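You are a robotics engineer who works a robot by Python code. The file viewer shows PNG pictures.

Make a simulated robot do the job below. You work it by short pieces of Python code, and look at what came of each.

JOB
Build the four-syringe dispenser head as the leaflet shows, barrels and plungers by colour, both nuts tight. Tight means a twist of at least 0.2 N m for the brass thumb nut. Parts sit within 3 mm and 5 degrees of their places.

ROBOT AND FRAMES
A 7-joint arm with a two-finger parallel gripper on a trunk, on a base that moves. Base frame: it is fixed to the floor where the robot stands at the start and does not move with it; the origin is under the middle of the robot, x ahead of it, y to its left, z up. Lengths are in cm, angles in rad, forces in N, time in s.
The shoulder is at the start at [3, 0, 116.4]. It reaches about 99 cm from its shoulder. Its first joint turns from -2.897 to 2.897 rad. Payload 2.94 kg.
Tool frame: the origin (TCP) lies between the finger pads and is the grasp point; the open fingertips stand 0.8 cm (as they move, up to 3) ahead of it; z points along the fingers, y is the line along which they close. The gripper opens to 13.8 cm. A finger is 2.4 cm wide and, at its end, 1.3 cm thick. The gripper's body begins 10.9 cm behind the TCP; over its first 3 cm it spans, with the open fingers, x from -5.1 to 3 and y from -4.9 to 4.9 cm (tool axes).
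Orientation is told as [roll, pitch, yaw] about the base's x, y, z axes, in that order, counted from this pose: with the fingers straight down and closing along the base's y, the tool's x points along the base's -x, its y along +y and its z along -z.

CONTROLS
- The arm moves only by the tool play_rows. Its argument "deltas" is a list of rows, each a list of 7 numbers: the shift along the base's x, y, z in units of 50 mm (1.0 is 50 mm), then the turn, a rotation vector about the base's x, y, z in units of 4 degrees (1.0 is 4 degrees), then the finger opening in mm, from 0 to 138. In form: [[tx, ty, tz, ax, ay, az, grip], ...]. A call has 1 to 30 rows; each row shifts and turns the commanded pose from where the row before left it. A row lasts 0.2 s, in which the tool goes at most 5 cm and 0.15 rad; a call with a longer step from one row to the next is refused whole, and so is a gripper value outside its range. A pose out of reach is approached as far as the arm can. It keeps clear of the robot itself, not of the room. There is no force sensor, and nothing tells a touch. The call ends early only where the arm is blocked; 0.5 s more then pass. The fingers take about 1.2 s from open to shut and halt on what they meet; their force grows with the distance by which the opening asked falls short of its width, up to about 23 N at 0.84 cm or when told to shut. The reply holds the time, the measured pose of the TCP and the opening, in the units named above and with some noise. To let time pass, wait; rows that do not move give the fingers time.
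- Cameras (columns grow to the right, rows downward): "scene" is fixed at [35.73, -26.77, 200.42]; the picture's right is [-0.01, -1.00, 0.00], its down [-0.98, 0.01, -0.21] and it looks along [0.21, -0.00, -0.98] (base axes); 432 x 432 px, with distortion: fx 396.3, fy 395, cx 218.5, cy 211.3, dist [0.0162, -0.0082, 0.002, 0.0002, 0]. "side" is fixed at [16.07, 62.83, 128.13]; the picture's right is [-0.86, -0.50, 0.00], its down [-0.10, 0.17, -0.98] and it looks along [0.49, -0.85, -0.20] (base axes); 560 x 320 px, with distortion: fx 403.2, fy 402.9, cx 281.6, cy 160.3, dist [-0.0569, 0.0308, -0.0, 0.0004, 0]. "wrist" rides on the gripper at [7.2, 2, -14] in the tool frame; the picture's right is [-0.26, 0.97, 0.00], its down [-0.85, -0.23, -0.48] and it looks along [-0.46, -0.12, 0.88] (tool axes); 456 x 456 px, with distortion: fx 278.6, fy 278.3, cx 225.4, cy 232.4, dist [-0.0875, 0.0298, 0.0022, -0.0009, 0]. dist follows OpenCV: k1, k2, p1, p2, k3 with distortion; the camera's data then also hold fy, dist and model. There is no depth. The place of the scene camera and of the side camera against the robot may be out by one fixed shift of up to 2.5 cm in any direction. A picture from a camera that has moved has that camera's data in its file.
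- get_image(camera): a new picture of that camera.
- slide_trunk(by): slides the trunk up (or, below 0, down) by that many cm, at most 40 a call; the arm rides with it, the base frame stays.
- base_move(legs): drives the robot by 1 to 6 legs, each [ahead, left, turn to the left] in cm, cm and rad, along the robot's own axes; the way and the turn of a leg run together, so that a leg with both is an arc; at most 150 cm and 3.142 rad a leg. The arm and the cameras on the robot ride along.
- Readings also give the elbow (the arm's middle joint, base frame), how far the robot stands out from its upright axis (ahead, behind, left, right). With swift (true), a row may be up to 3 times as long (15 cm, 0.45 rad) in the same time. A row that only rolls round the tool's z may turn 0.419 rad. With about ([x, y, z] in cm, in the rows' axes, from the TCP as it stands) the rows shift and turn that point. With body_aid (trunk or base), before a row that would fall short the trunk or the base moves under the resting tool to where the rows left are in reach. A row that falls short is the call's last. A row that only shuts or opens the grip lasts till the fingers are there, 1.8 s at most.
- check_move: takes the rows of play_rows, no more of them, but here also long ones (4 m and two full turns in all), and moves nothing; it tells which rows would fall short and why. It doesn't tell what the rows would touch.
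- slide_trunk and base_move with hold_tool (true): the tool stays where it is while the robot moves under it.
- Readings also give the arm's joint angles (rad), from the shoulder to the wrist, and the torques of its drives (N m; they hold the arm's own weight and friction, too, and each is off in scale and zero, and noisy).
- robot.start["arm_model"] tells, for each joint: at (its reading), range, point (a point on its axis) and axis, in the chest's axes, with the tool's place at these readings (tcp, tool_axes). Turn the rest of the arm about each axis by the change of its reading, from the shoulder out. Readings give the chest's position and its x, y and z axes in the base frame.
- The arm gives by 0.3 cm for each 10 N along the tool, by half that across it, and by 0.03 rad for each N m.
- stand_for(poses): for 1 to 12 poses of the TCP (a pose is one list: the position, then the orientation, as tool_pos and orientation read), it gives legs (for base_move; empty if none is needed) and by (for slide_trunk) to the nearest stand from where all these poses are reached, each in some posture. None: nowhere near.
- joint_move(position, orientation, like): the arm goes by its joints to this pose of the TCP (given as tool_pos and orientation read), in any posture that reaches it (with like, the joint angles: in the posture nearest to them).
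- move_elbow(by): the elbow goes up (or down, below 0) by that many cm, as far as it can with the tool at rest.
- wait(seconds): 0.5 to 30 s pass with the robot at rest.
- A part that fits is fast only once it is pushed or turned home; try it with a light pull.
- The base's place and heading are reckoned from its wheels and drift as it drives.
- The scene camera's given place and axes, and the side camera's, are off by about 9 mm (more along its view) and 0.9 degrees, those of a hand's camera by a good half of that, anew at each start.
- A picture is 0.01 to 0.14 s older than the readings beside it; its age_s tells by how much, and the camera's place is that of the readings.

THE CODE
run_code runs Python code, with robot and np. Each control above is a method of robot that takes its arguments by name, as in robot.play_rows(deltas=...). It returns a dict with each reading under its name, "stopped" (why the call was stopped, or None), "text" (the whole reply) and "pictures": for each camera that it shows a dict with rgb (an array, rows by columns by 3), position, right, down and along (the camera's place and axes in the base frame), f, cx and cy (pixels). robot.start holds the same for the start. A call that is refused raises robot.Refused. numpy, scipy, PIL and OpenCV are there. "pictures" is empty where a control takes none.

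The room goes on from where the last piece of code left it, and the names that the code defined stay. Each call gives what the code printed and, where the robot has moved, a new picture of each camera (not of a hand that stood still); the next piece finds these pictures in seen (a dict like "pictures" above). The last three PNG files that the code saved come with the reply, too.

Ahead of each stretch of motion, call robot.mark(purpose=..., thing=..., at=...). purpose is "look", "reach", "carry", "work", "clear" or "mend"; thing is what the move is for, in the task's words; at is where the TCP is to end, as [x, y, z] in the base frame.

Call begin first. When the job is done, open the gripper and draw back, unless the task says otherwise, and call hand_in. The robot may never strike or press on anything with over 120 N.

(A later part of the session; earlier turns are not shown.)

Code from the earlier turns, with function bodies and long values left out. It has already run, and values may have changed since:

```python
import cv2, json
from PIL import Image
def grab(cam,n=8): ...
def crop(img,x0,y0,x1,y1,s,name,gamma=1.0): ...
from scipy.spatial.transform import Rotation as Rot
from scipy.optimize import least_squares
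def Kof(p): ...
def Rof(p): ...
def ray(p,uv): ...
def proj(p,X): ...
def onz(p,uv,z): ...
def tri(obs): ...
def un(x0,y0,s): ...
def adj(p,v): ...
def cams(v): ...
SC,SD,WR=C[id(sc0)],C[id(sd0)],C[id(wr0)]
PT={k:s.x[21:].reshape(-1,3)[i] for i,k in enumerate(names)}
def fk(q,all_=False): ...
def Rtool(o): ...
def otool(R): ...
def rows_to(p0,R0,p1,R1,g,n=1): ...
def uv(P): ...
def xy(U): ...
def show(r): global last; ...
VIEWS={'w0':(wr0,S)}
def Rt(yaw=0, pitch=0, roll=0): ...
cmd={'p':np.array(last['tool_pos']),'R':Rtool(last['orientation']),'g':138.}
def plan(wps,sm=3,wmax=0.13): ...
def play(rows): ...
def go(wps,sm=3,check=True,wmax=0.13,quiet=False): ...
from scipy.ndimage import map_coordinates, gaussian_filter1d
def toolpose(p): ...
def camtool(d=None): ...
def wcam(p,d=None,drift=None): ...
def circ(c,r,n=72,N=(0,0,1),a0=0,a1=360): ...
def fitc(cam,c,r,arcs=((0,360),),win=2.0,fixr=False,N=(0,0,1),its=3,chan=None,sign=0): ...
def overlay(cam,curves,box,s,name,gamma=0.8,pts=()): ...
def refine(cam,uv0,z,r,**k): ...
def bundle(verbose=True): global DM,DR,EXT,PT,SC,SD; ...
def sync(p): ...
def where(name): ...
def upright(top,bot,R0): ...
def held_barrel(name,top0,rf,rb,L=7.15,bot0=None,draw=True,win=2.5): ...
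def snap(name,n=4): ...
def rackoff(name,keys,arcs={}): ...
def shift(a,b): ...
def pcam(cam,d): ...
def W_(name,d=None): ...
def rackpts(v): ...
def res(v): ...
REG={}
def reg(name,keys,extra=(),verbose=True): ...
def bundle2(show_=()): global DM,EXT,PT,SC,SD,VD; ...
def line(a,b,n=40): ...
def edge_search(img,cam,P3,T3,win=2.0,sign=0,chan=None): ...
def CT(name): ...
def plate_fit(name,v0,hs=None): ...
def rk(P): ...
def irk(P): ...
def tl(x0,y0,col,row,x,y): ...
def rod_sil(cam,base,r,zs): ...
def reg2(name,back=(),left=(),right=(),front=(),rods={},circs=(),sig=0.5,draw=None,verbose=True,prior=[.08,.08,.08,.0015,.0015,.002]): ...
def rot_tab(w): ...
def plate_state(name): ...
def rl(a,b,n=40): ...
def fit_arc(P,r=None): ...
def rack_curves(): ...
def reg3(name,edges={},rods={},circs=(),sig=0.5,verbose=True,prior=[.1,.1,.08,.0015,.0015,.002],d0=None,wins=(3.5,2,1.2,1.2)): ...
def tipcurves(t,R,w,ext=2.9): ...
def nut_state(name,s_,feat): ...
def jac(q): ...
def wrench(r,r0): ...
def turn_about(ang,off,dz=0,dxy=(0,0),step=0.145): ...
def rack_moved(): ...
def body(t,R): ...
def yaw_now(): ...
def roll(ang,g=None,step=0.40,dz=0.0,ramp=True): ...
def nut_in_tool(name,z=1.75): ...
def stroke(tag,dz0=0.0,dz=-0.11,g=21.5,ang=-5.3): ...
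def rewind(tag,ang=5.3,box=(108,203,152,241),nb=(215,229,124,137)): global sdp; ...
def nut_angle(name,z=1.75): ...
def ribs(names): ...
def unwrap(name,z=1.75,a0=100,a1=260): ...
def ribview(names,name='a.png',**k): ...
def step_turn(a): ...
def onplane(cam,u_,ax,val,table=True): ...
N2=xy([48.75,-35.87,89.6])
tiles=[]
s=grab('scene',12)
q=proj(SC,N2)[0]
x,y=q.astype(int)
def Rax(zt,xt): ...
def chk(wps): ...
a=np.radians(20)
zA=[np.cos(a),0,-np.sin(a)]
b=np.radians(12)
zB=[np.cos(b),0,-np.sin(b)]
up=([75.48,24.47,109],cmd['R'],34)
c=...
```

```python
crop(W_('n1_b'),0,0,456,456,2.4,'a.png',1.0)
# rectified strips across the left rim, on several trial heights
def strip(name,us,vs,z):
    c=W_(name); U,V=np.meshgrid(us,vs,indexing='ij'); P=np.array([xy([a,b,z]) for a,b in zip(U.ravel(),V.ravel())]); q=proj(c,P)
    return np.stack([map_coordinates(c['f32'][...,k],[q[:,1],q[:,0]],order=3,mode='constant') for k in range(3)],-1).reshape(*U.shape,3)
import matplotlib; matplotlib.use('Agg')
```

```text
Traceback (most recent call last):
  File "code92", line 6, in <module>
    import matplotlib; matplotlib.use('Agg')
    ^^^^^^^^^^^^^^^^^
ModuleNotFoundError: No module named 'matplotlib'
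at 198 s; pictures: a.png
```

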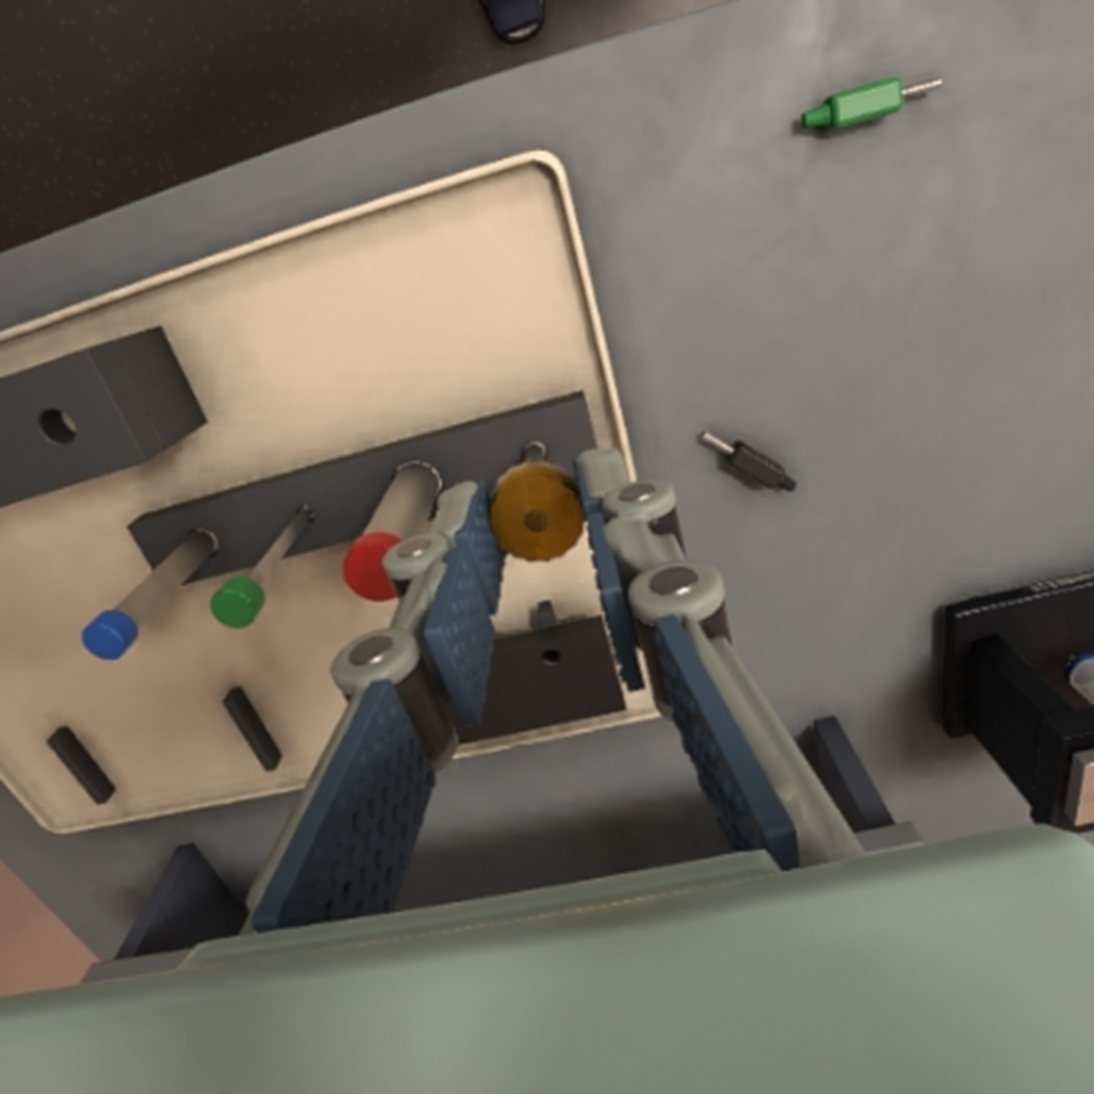

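```python
def strip(name,us,vs,z):
    c=W_(name) if isinstance(name,str) else name; U,V=np.meshgrid(us,vs,indexing='ij'); P=np.array([xy([a,b,z]) for a,b in zip(U.ravel(),V.ravel())]); q=proj(c,P)
    return np.stack([map_coordinates(c['f32'][...,k],[q[:,1],q[:,0]],order=3,mode='constant') for k in range(3)],-1).reshape(*U.shape,3)
def stack(ims,labels,name,ticks=None):
    out=[]
    for im,l in zip(ims,labels):
        im=np.ascontiguousarray(np.clip(im,0,255).astype(np.uint8)); cv2.putText(im,l,(2,14),0,0.5,(255,0,0),1)
        if ticks is not None:
            for x in ticks: cv2.line(im,(int(x),im.shape[0]-10),(int(x),im.shape[0]),(0,0,255),1)
        out.append(im)
    Image.fromarray(np.vstack(out)).save(name)
vs=np.arange(-17,-11,0.006); us=np.arange(46,50,0.04)
L=['n1_pre','n1_at','n1_b','w0','w1']
stack([strip(n,us,vs,89.0) for n in L],L,'b.png',np.arange(0,1000,1/0.006))
us=np.arange(40,46,0.006); vs=np.arange(-30,-26,0.04)
stack([strip(n,us,vs,89.0).transpose(1,0,2) for n in L],L,'c.png',np.arange(0,1000,1/0.006))
```

```text
at 198 s; pictures: b.png, c.png
```

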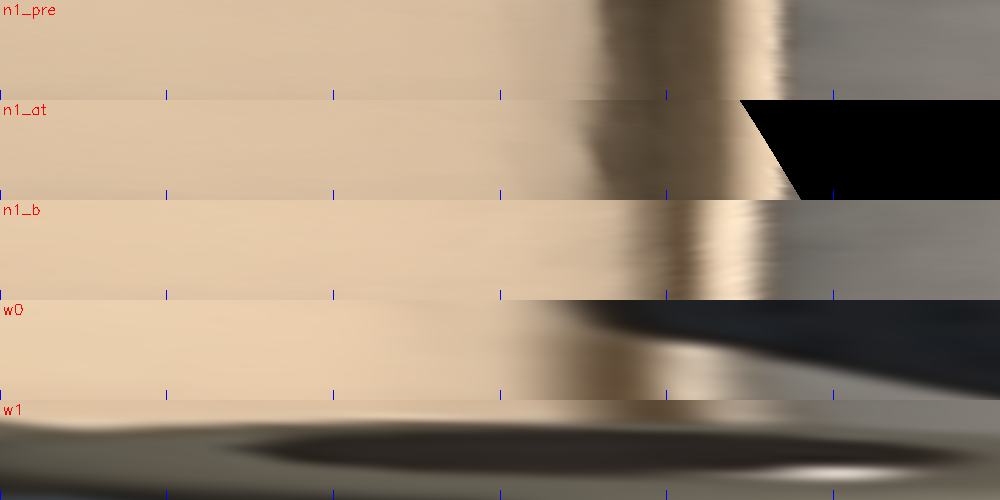

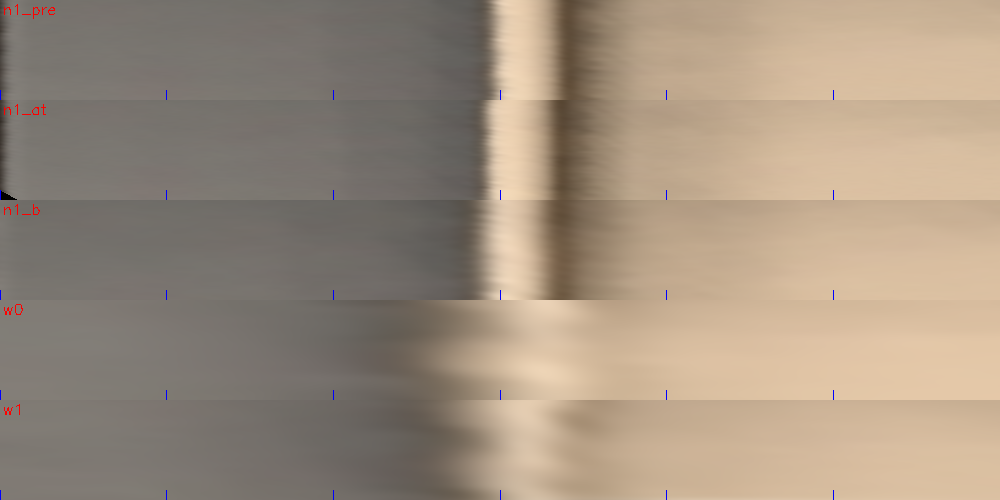

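```python
snap('now',3); t,R=where('now'); sd=dict(SD,f32=grab('side',12)['f32'])
ys=np.arange(-7,7,0.015); zs=np.arange(-12,4,0.015); Z,Y=np.meshgrid(zs,ys,indexing='ij')
P=np.stack([np.zeros(Y.size),Y.ravel(),Z.ravel()],1)@R.T+t; q=proj(sd,P)
im=np.stack([map_coordinates(sd['f32'][...,k],[q[:,1],q[:,0]],order=3) for k in range(3)],-1).reshape(*Y.shape,3)
im=np.ascontiguousarray((255*(np.clip(im,0,255)/255)**0.8).astype(np.uint8))
for z in range(-12,4):
    for y in range(-7,7): cv2.circle(im,(int((y+7)/.015),int((z+12)/.015)),2,(255,0,0) if y and z else (0,255,0),-1)
Image.fromarray(im).save('a.png'); d=t-np.array(sd['position']); print(R.T@d/np.linalg.norm(d))
print({n:VIEWS[n][1]['gripper_width'] for n in ['w0','w1','y_pre','r_pre','cp_pre','cp_at','n1_pre']})
crop(W_('cp_pre'),0,0,456,456,2.4,'b.png',0.7)
```

```text
now tool [ 75.402  24.391 102.572] rpy(table) [-0.    -0.    -0.341] cmd [ 75.48  24.47 102.18]
[-0.933 -0.194  0.303]
{'w0': 13.8, 'w1': 13.8, 'y_pre': 4.52, 'r_pre': 5.22, 'cp_pre': 5.81, 'cp_at': 5.14, 'n1_pre': 3.85}
at 198 s; pictures: a.png, b.png
```

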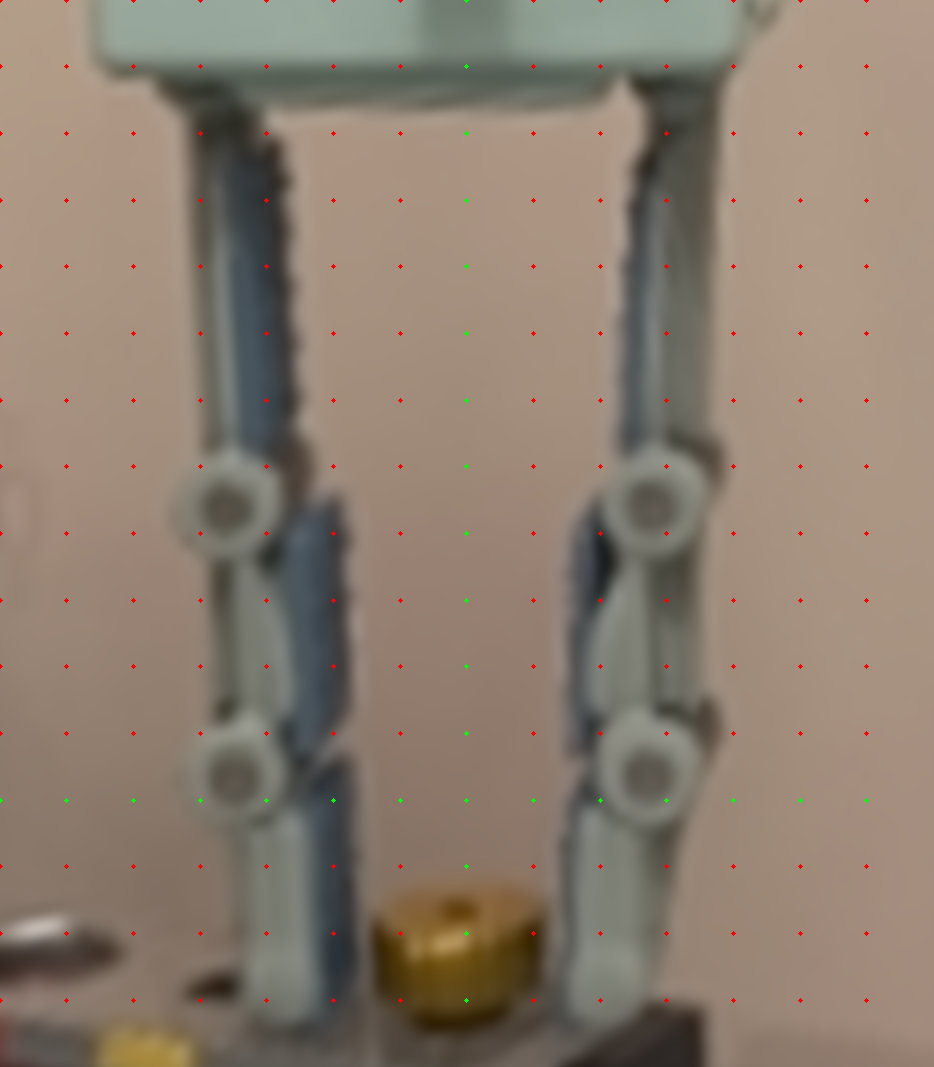

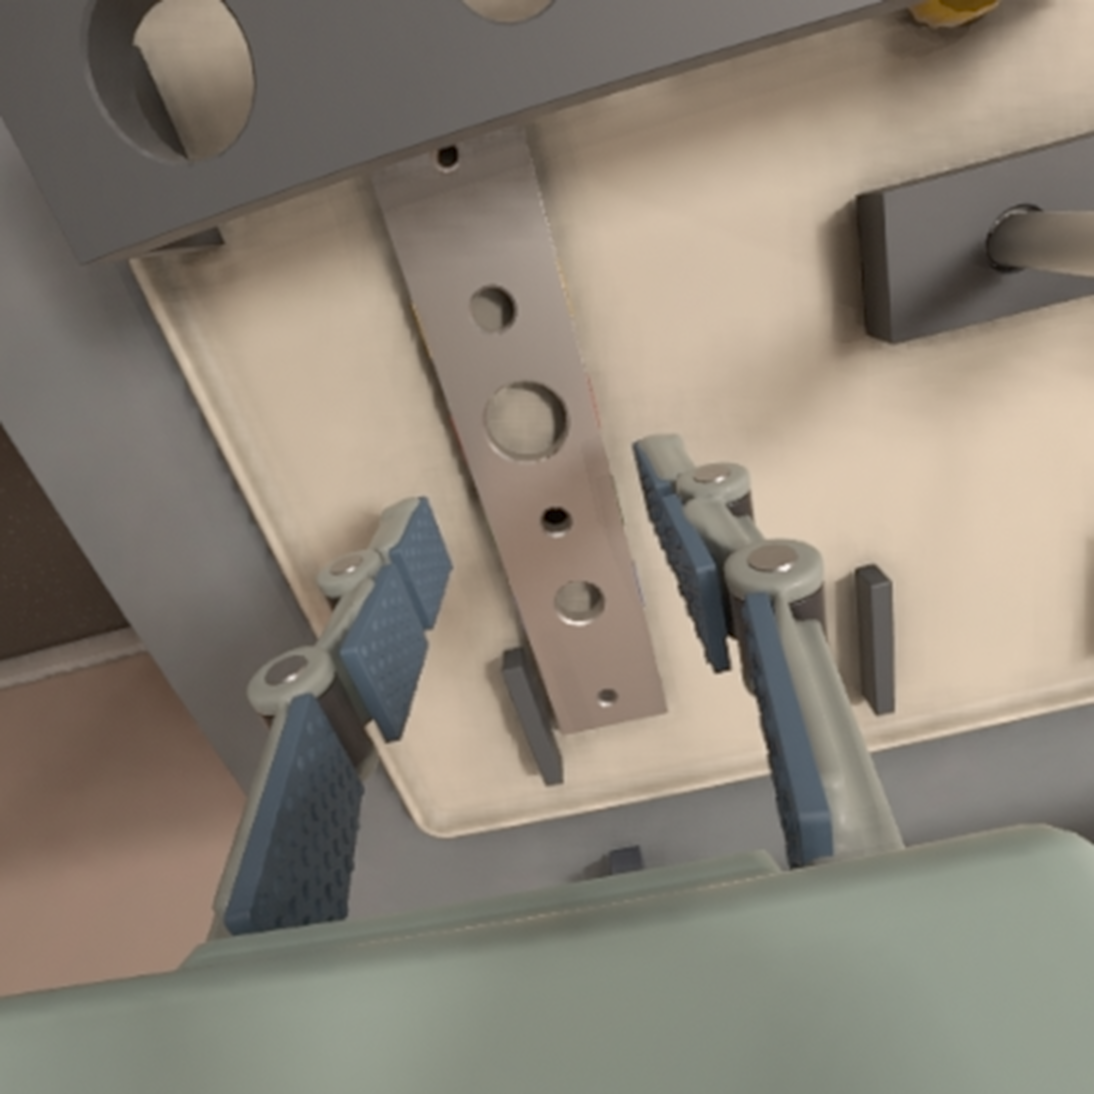

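```python
a=np.radians(20); zA=np.array([np.cos(a),0,-np.sin(a)]); yA=np.array([np.sin(a),0,np.cos(a)]); RA=Rax(zA,[0,1,0])
def tcp_low(u,z,v=-35.87,w=6.0,ext=2.8): return np.array([u,v,z])-ext*zA+w/2*yA
U0=uv(cmd['p'])
robot.mark(purpose='clear',thing='brass thumb nut 1',at=xy(U0+[-1,0,6]).tolist())
pre=tcp_low(43.3,92.1); print(pre)
Rm=Rot.from_rotvec(Rot.from_matrix(RA@cmd['R'].T).as_rotvec()*0.9).as_matrix()@cmd['R']
rows,p,R,g=plan([(U0+[0,0,5.5],None,None,2.8),([68,15,111],None,45,4.5),([42.5,-28,106],Rm,60,4.6),(pre+[-1.6,0,4],RA,60,3),(pre,RA,60,1.6)],3,0.14)
print(len(rows)); c=robot.check_move(deltas=rows[:30]); print(c['text'])
if 'every row is in reach' in c['text'] and len(rows)<=30:
    play(rows[:3]) if False else None
    robot.mark(purpose='reach',thing='brass thumb nut 2 (under the barrel stand)',at=xy(pre).tolist())
    r=play(rows); cmd.update(p=p,R=R,g=g); show(r); print(r['text'])
    snap('n2_pre',6); where('n2_pre'); crop(W_('n2_pre'),0,0,456,456,2.4,'a.png',0.7)
```

```text
[ 41.695 -35.87   95.877]
25
every row is in reach
t 203.6 uvz [ 41.47  -35.941  96.07 ] ori [1.215, 0.004, -1.685] w 5.99 stopped None
  q [1.901, 1.033, 0.328, 2.061, 1.466, 0.941, -1.463] 
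  tau [-0.09, -15.86, 3.76, -0.76, 0.23, 1.7, 0.03] chest [9.68, 0.69, 123.28] base [9.72, 0.8, -0.005]
time: 203.6
tool_pos: [36.91, -40.61, 96.07]
orientation: [1.215, 0.004, -1.685]
gripper_width: 5.99
joint angles: [1.901, 1.033, 0.328, 2.061, 1.466, 0.941, -1.463]
joint torques: [-0.09, -15.86, 3.76, -0.76, 0.23, 1.7, 0.03]
elbow: [3.17, -30.47, 138.72]
joints allow a turn about the tool's z of: [4.363, -1.571]
trunk travel left (down, up): [-45.2, 0.1]
robot x, y, heading: [9.72, 0.8, -0.005]
stands out: [31.7, 28.3, 28.3, 45.2]
chest position: [9.68, 0.69, 123.28]
chest axes: [[1.0, -0.0021, 0.0], [0.0021, 1.0, 0.0], [0.0, 0.0, 1.0]]
n2_pre tool [ 41.798 -35.972  96.175] rpy(table) [ 1.216  0.002 -1.568] cmd [ 41.695 -35.87   95.877]
at 204 s; pictures: scene, wrist, side, a.png
```

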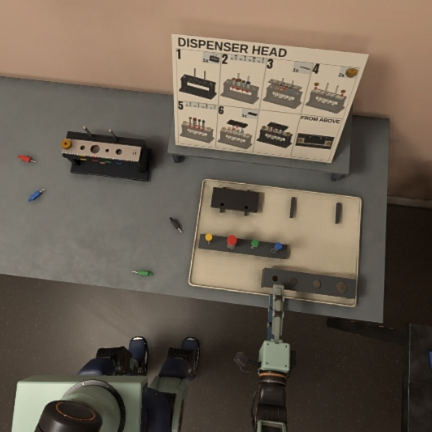

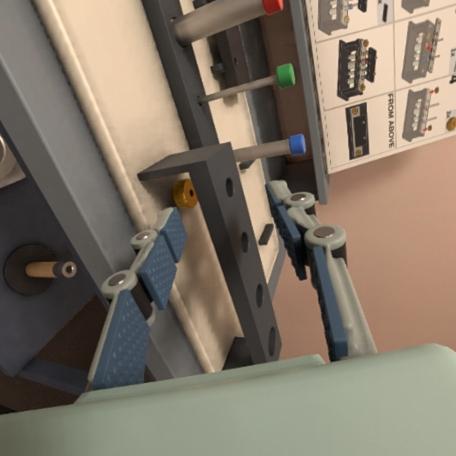

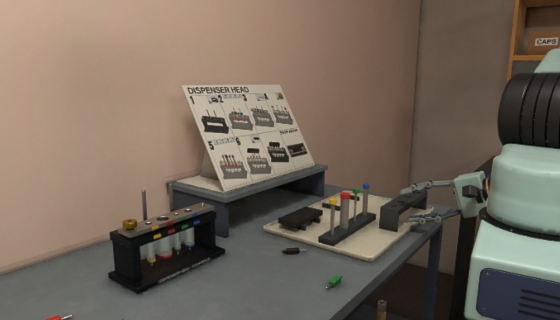

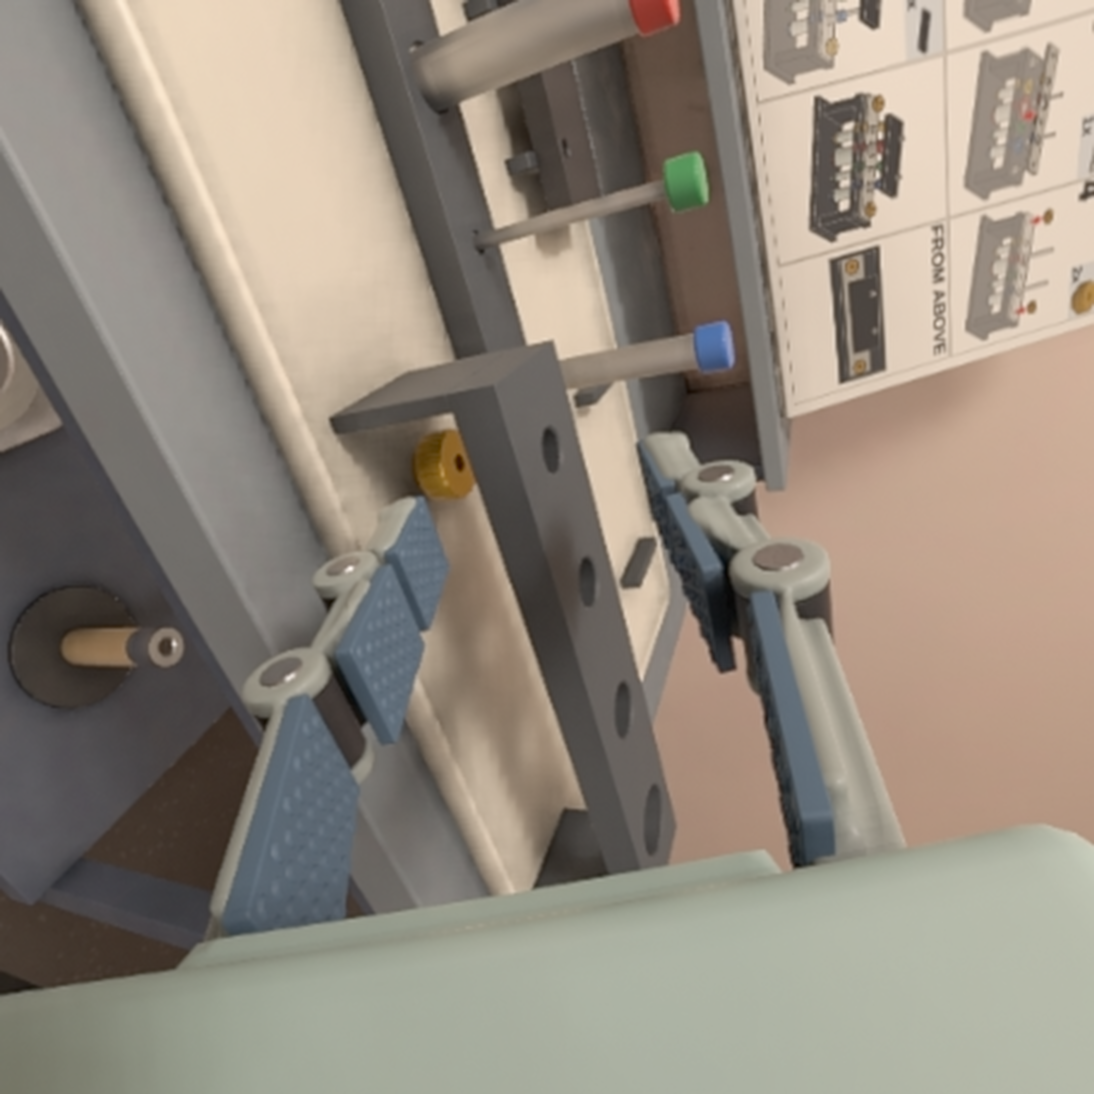

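```python
c=W_('n2_pre'); t,R=toolpose(VIEWS['n2_pre'][0]); print(uv(c['position']))
def ln(a,b,n=25): return np.array([xy(np.array(a)+(np.array(b)-np.array(a))*s) for s in np.linspace(0,1,n)])
def standc():
    return [np.vstack([ln([44.9,-32.55,94.3],[44.9,-42,94.3]),ln([44.9,-32.55,94.3],[49.9,-32.55,94.3]),ln([49.9,-32.55,94.3],[49.9,-42,94.3]),ln([44.9,-32.55,94.3],[44.9,-32.55,88.6]),ln([44.9,-32.55,88.6],[49.9,-32.55,88.6])]),
            np.vstack([ln([44.9,-33.1,93.0],[44.9,-42,93.0]),ln([44.9,-33.1,93],[44.9,-33.1,88.6])]),ln([43.1,-30,89.35],[43.1,-42,89.35])]
overlay(c,standc()+[circ(xy([48.75,-35.87,90.0]),1.285,36),tipcurves(t,R,6.0,2.8)],(120,125,300,270),6.5,'a.png',0.7)
crop(c,120,125,300,270,6.5,'b.png',0.7)
sd=dict(SD,f32=grab('side',8)['f32']); overlay(sd,standc()+[tipcurves(t,R,6.0,2.8)],(370,170,470,245),11,'c.png',0.7)
```

```text
[ 29.032 -28.837 103.128]
at 204 s; pictures: a.png, b.png, c.png
```

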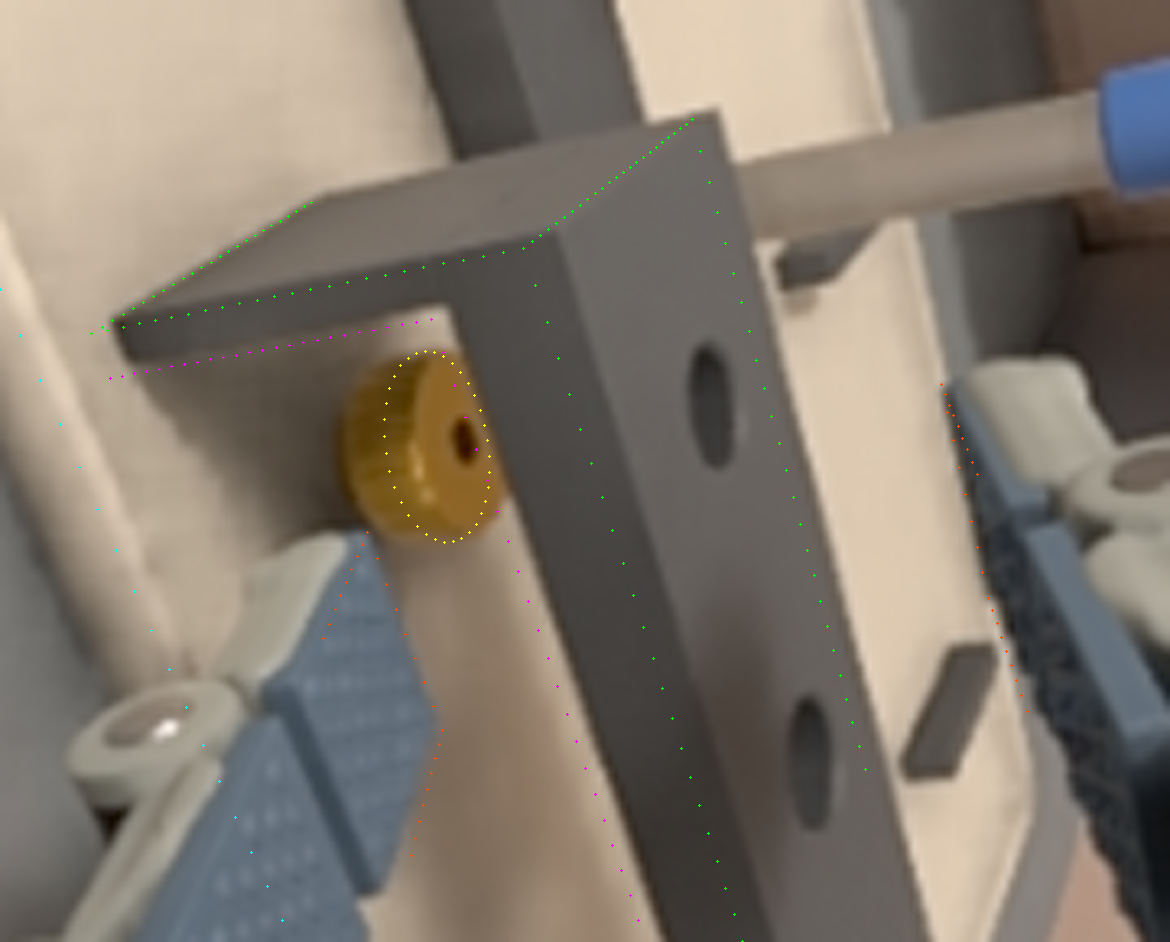

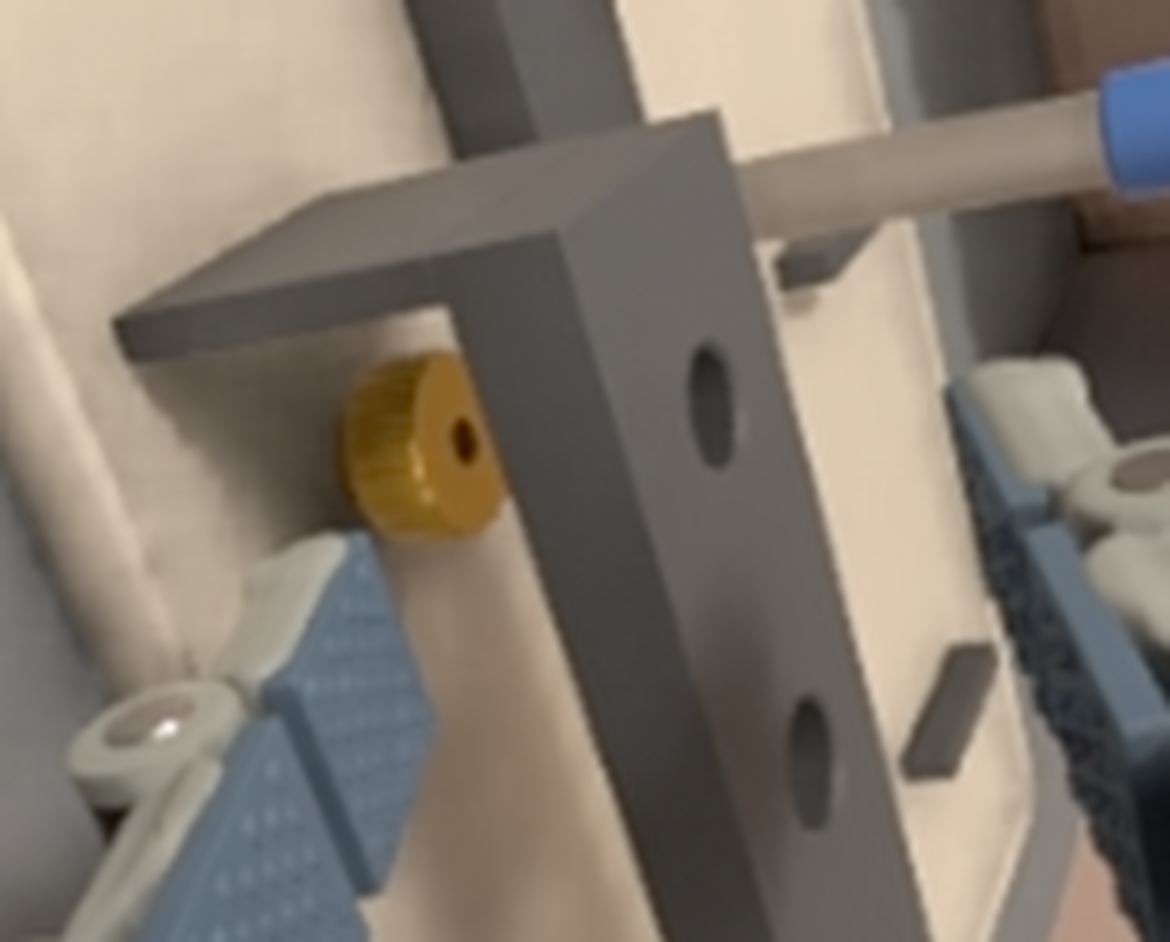

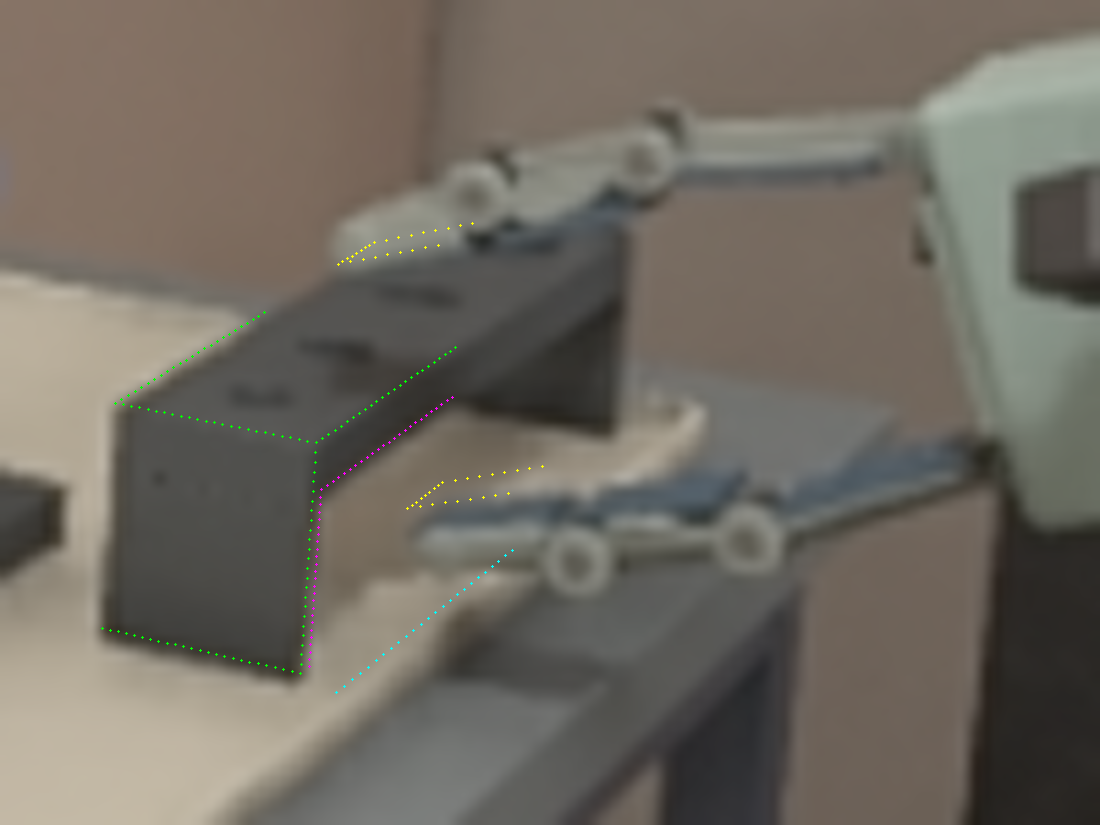

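```python
f_=un(120,125,6.5)
P=np.array([xy(p) for p in [[44.9,-32.55,94.3],[49.9,-32.55,94.3],[44.9,-32.55,88.6],[49.9,-32.55,88.6],[44.9,-33.1,88.6]]]); Q=np.array([f_(*q) for q in [(557,232),(718,110),(111,321),(327,195),(133,364)]])
c0=W_('n2_pre')
s=least_squares(lambda d:np.r_[(proj(pcam(c0,d),P)-Q).ravel()/0.5,d/[.2,.2,.25,.003,.003,.003]],np.zeros(6)); c=pcam(c0,s.x); print(uv(s.x[:3]),s.x[3:],s.fun[:10].round(1))
print('true tcp',uv(t+s.x[:3]),'cmd',uv(cmd['p']))
print('inner corner',onplane(c,f_(446,305),0,44.9),'lower edge',onplane(c,f_(655,925),0,44.9))
print('nut top',onplane(c,f_(464,441),2,90.0),onplane(c,f_(464,441),0,48.75))
print('rim',onplane(c,f_(105,500),0,43.2),onplane(c,f_(105,500),2,89.3))
REG['n2_pre']=(c,t+s.x[:3],Rot.from_rotvec(s.x[3:]).as_matrix()@R)
```

```text
[-0.033 -0.075 -0.357] [-0.001 -0.002  0.001] [-1.1  0.6 -0.2 -0.6  0.6  0.1  1.3 -1.  -0.4  0.8]
true tcp [ 41.765 -36.047  95.818] cmd [ 41.695 -35.87   95.877]
inner corner [ 44.9   -33.062  92.855] lower edge [ 44.9   -41.062  92.846]
nut top [ 48.828 -35.947  90.   ] [ 48.75 -35.92  90.05]
rim [ 43.2   -34.036  89.031] [ 42.921 -33.936  89.3  ]
at 204 s; pictures: none, as the robot has not moved
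```

```python
robot.mark(purpose='work',thing='brass thumb nut 2: push it out from under the stand',at=xy(tcp_low(50.3,90.35,-35.8)).tolist())
r0=last
go([(tcp_low(47.3,90.68,-35.8),None,None,1.1),(tcp_low(48.4,90.45,-35.8),None,None,0.5),(tcp_low(50.3,90.35,-35.8),None,None,0.5)],sm=2)
print(wrench(last,r0)); snap('n2_push',4); where('n2_push')
crop(W_('n2_push'),100,100,340,300,5,'a.png',0.7)
sc=dict(SC,f32=grab('scene',12)['f32']); overlay(sc,standc()+[circ(xy([51.5,-35.95,90.0]),1.285,24),ln([53.45,-30,90.4],[53.45,-37.6,90.4])],(250,240,300,290),20,'b.png',0.6)
```

```text
t 206.4 uvz [ 48.572 -36.119  94.36 ] ori [1.215, 0.004, -1.685] w 5.99 stopped None
  q [1.801, 1.117, 0.414, 1.995, 1.602, 0.841, -1.515] 
  tau [-0.13, -15.63, 5.32, -1.1, 0.19, 1.74, -0.05] chest [9.68, 0.69, 123.33] base [9.72, 0.8, -0.005]
  rows 12 meas-cmd [-0.123 -0.319  0.233] [0.005 0.006 0.005]
(array([ 2.1, -0.8, -0.2]), array([-0.009,  0.026,  0.206]))
n2_push tool [ 48.557 -35.912  94.454] rpy(table) [ 1.215  0.001 -1.567] cmd [ 48.695 -35.8    94.127]
at 206 s; pictures: scene, wrist, side, a.png, b.png
```

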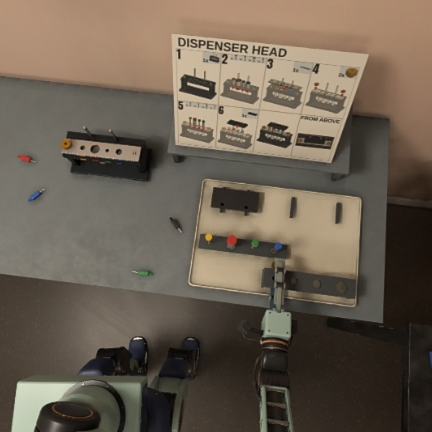

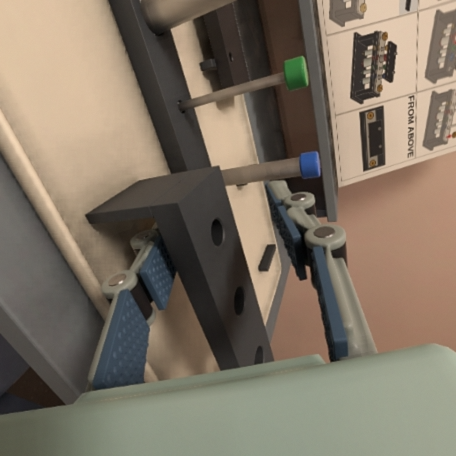

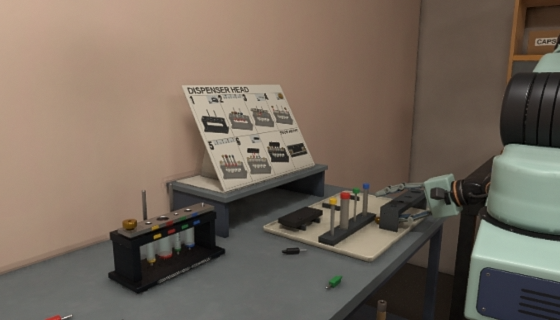

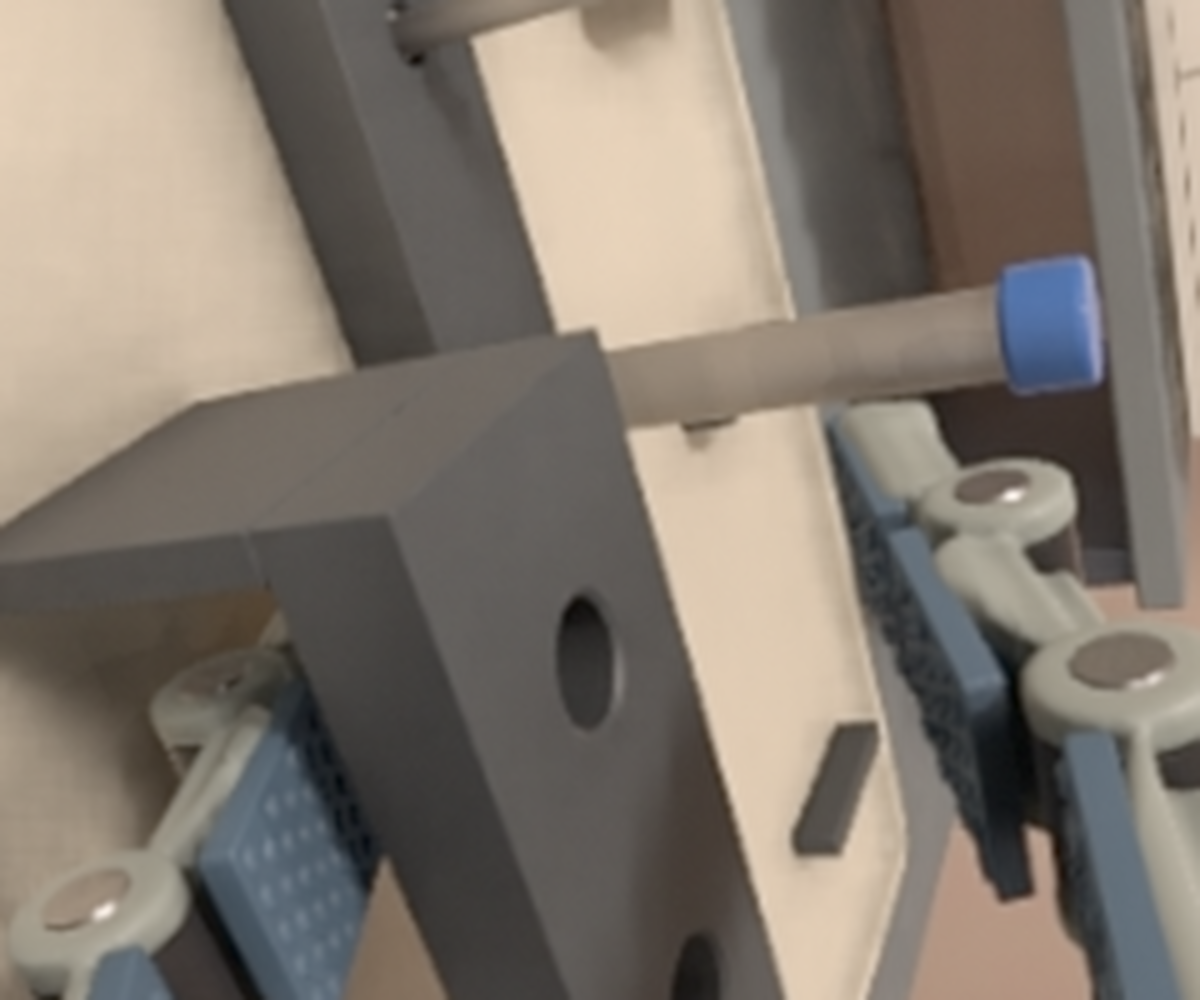

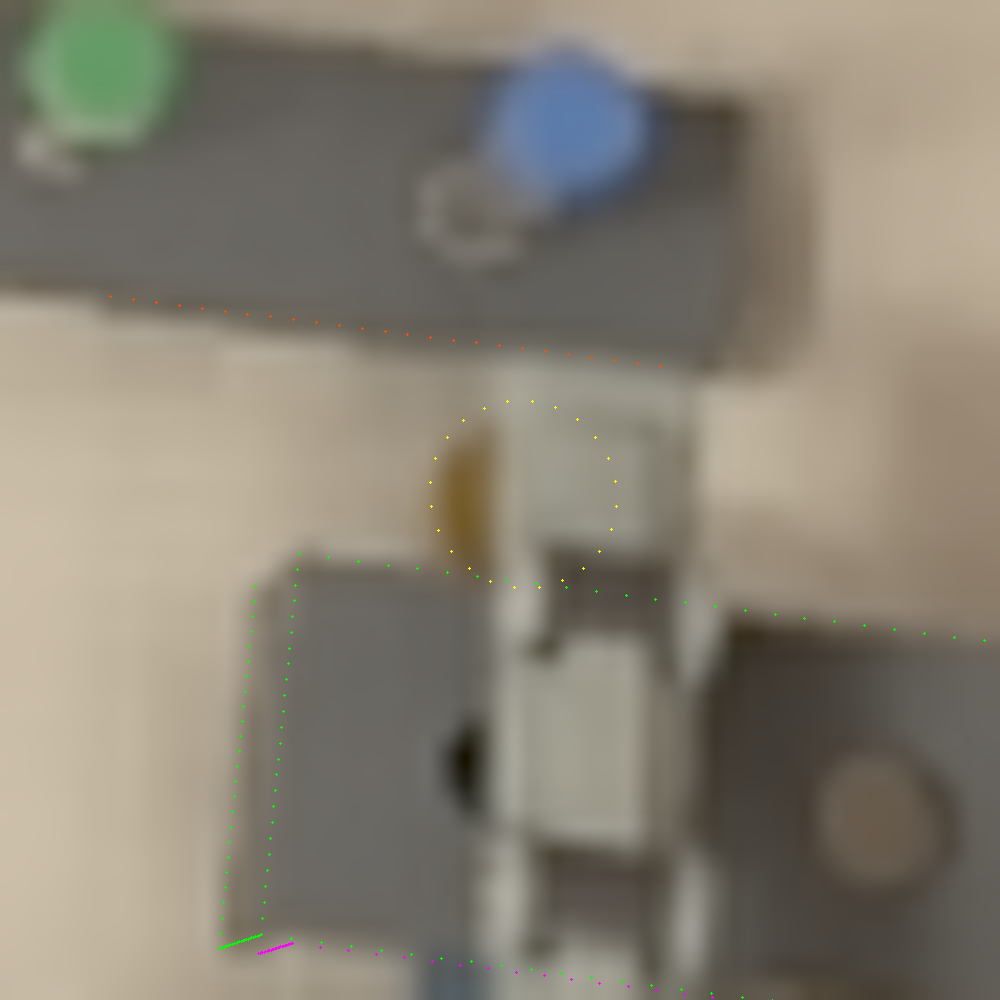

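```python
robot.mark(purpose='work',thing='brass thumb nut 2: push it out from under the stand',at=xy(tcp_low(50.82,90.28,-35.8)).tolist())
go([(tcp_low(50.82,90.28,-35.8),None,None,0.27)],sm=1); print(wrench(last,r0))
sc=dict(SC,f32=grab('scene',12)['f32']); overlay(sc,standc()+[circ(xy([51.85,-35.95,90.0]),1.285,24),ln([53.45,-30,90.4],[53.45,-37.6,90.4])],(250,240,300,290),20,'b.png',0.6)
snap('n2_push2',3)
```

```text
t 207.1 uvz [ 49.009 -35.986  94.26 ] ori [1.215, 0.004, -1.685] w 5.99 stopped None
  q [1.792, 1.121, 0.419, 1.993, 1.616, 0.836, -1.52] 
  tau [-0.12, -15.95, 5.06, -1.34, 0.15, 1.68, -0.05] chest [9.69, 0.69, 123.33] base [9.72, 0.8, -0.005]
  rows 2 meas-cmd [-0.206 -0.186  0.203] [0.005 0.006 0.005]
(array([ 1.8, -1.2, -0.3]), array([0.028, 0.039, 0.324]))
at 207 s; pictures: scene, wrist, side, b.png
```

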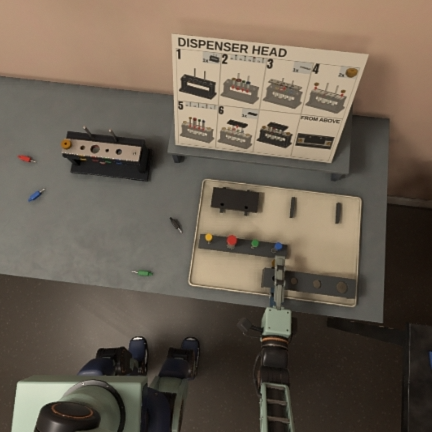

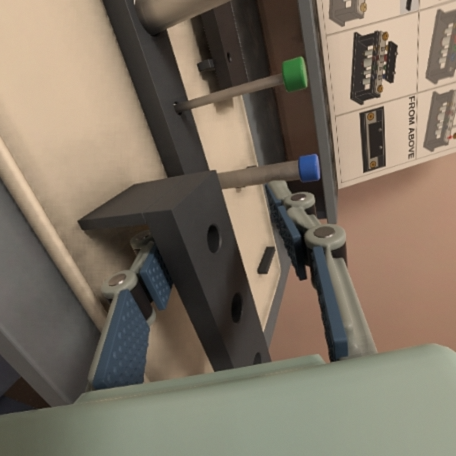

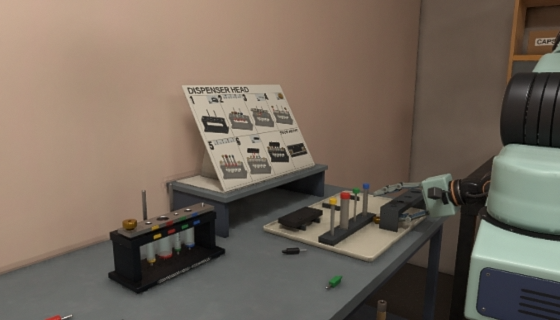

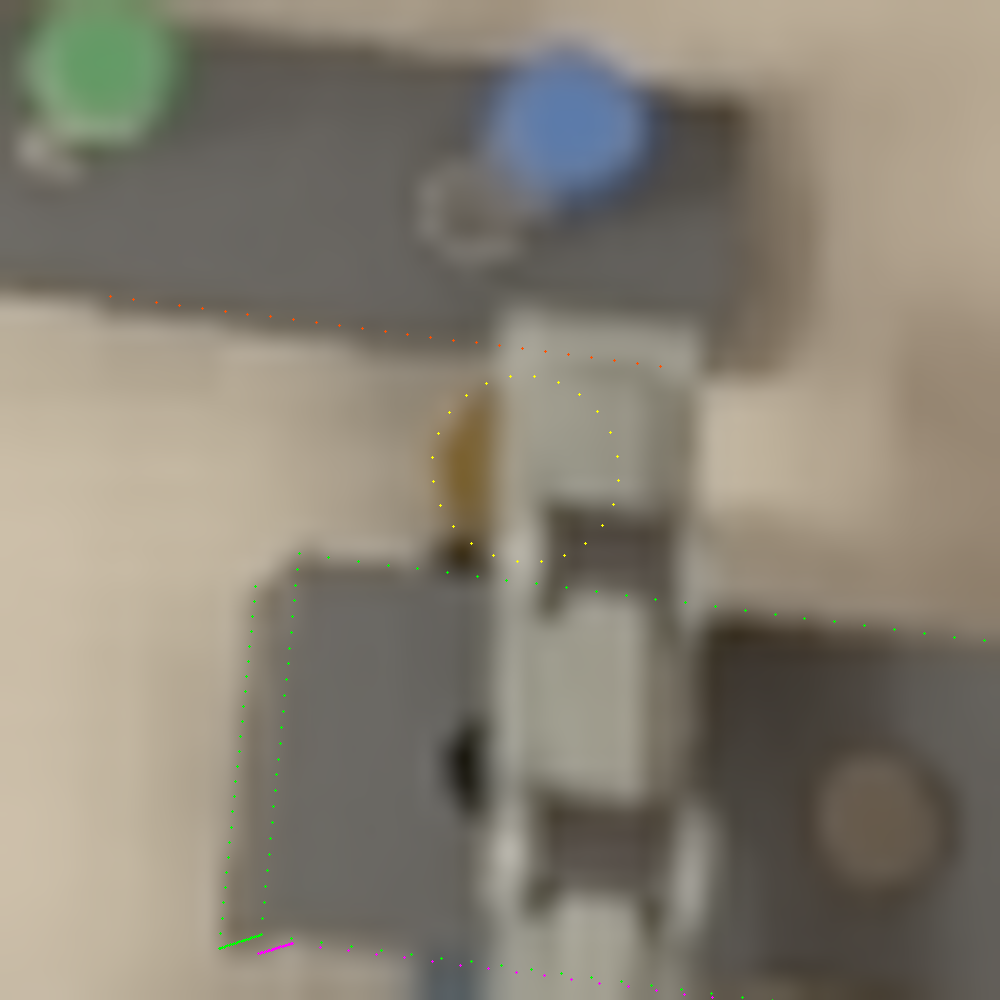

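```python
R0_=Rt(0); w=Rot.from_matrix(R0_@RA.T).as_rotvec(); Rk=lambda k:Rot.from_rotvec(w*k).as_matrix()@RA
robot.mark(purpose='reach',thing='brass thumb nut 2',at=xy([51.87,-35.8,98.0]).tolist())
wps=[(tcp_low(47.3,90.8,-35.8),None,None,1.3),(tcp_low(43.0,92.3,-35.8),None,None,1.7),(tcp_low(41.8,96.5,-35.8),Rk(0.1),None,2.2),([43.5,-35.8,103.5],Rk(0.5),48,3),([50.5,-35.8,102.5],Rk(0.95),38,3),([51.87,-35.8,100.2],R0_,38,1.6),([51.87,-35.8,98.0],R0_,38,1.2)]
print(len(plan(wps,2,0.145)[0]))
go(wps,sm=2,wmax=0.145); snap('n2_top',6); where('n2_top'); crop(W_('n2_top'),0,0,456,456,2.4,'a.png',0.7)
```

```text
25
t 212.6 uvz [ 51.922 -35.92   98.   ] ori [-0.002, 0.006, -0.123] w 3.78 stopped None
  q [0.859, 0.761, -0.037, 1.574, 0.028, 0.812, -0.785] 
  tau [0.27, -19.21, -0.42, -5.97, 0.06, -0.01, -0.06] chest [9.68, 0.7, 123.33] base [9.72, 0.8, -0.005]
  rows 25 meas-cmd [ 0.052 -0.12   0.   ] [-0.001  0.006 -0.004]
n2_top tool [ 51.963 -35.954  98.197] rpy(table) [-0.     0.005 -0.003] cmd [ 51.87 -35.8   98.  ]
at 213 s; pictures: scene, wrist, side, a.png
```

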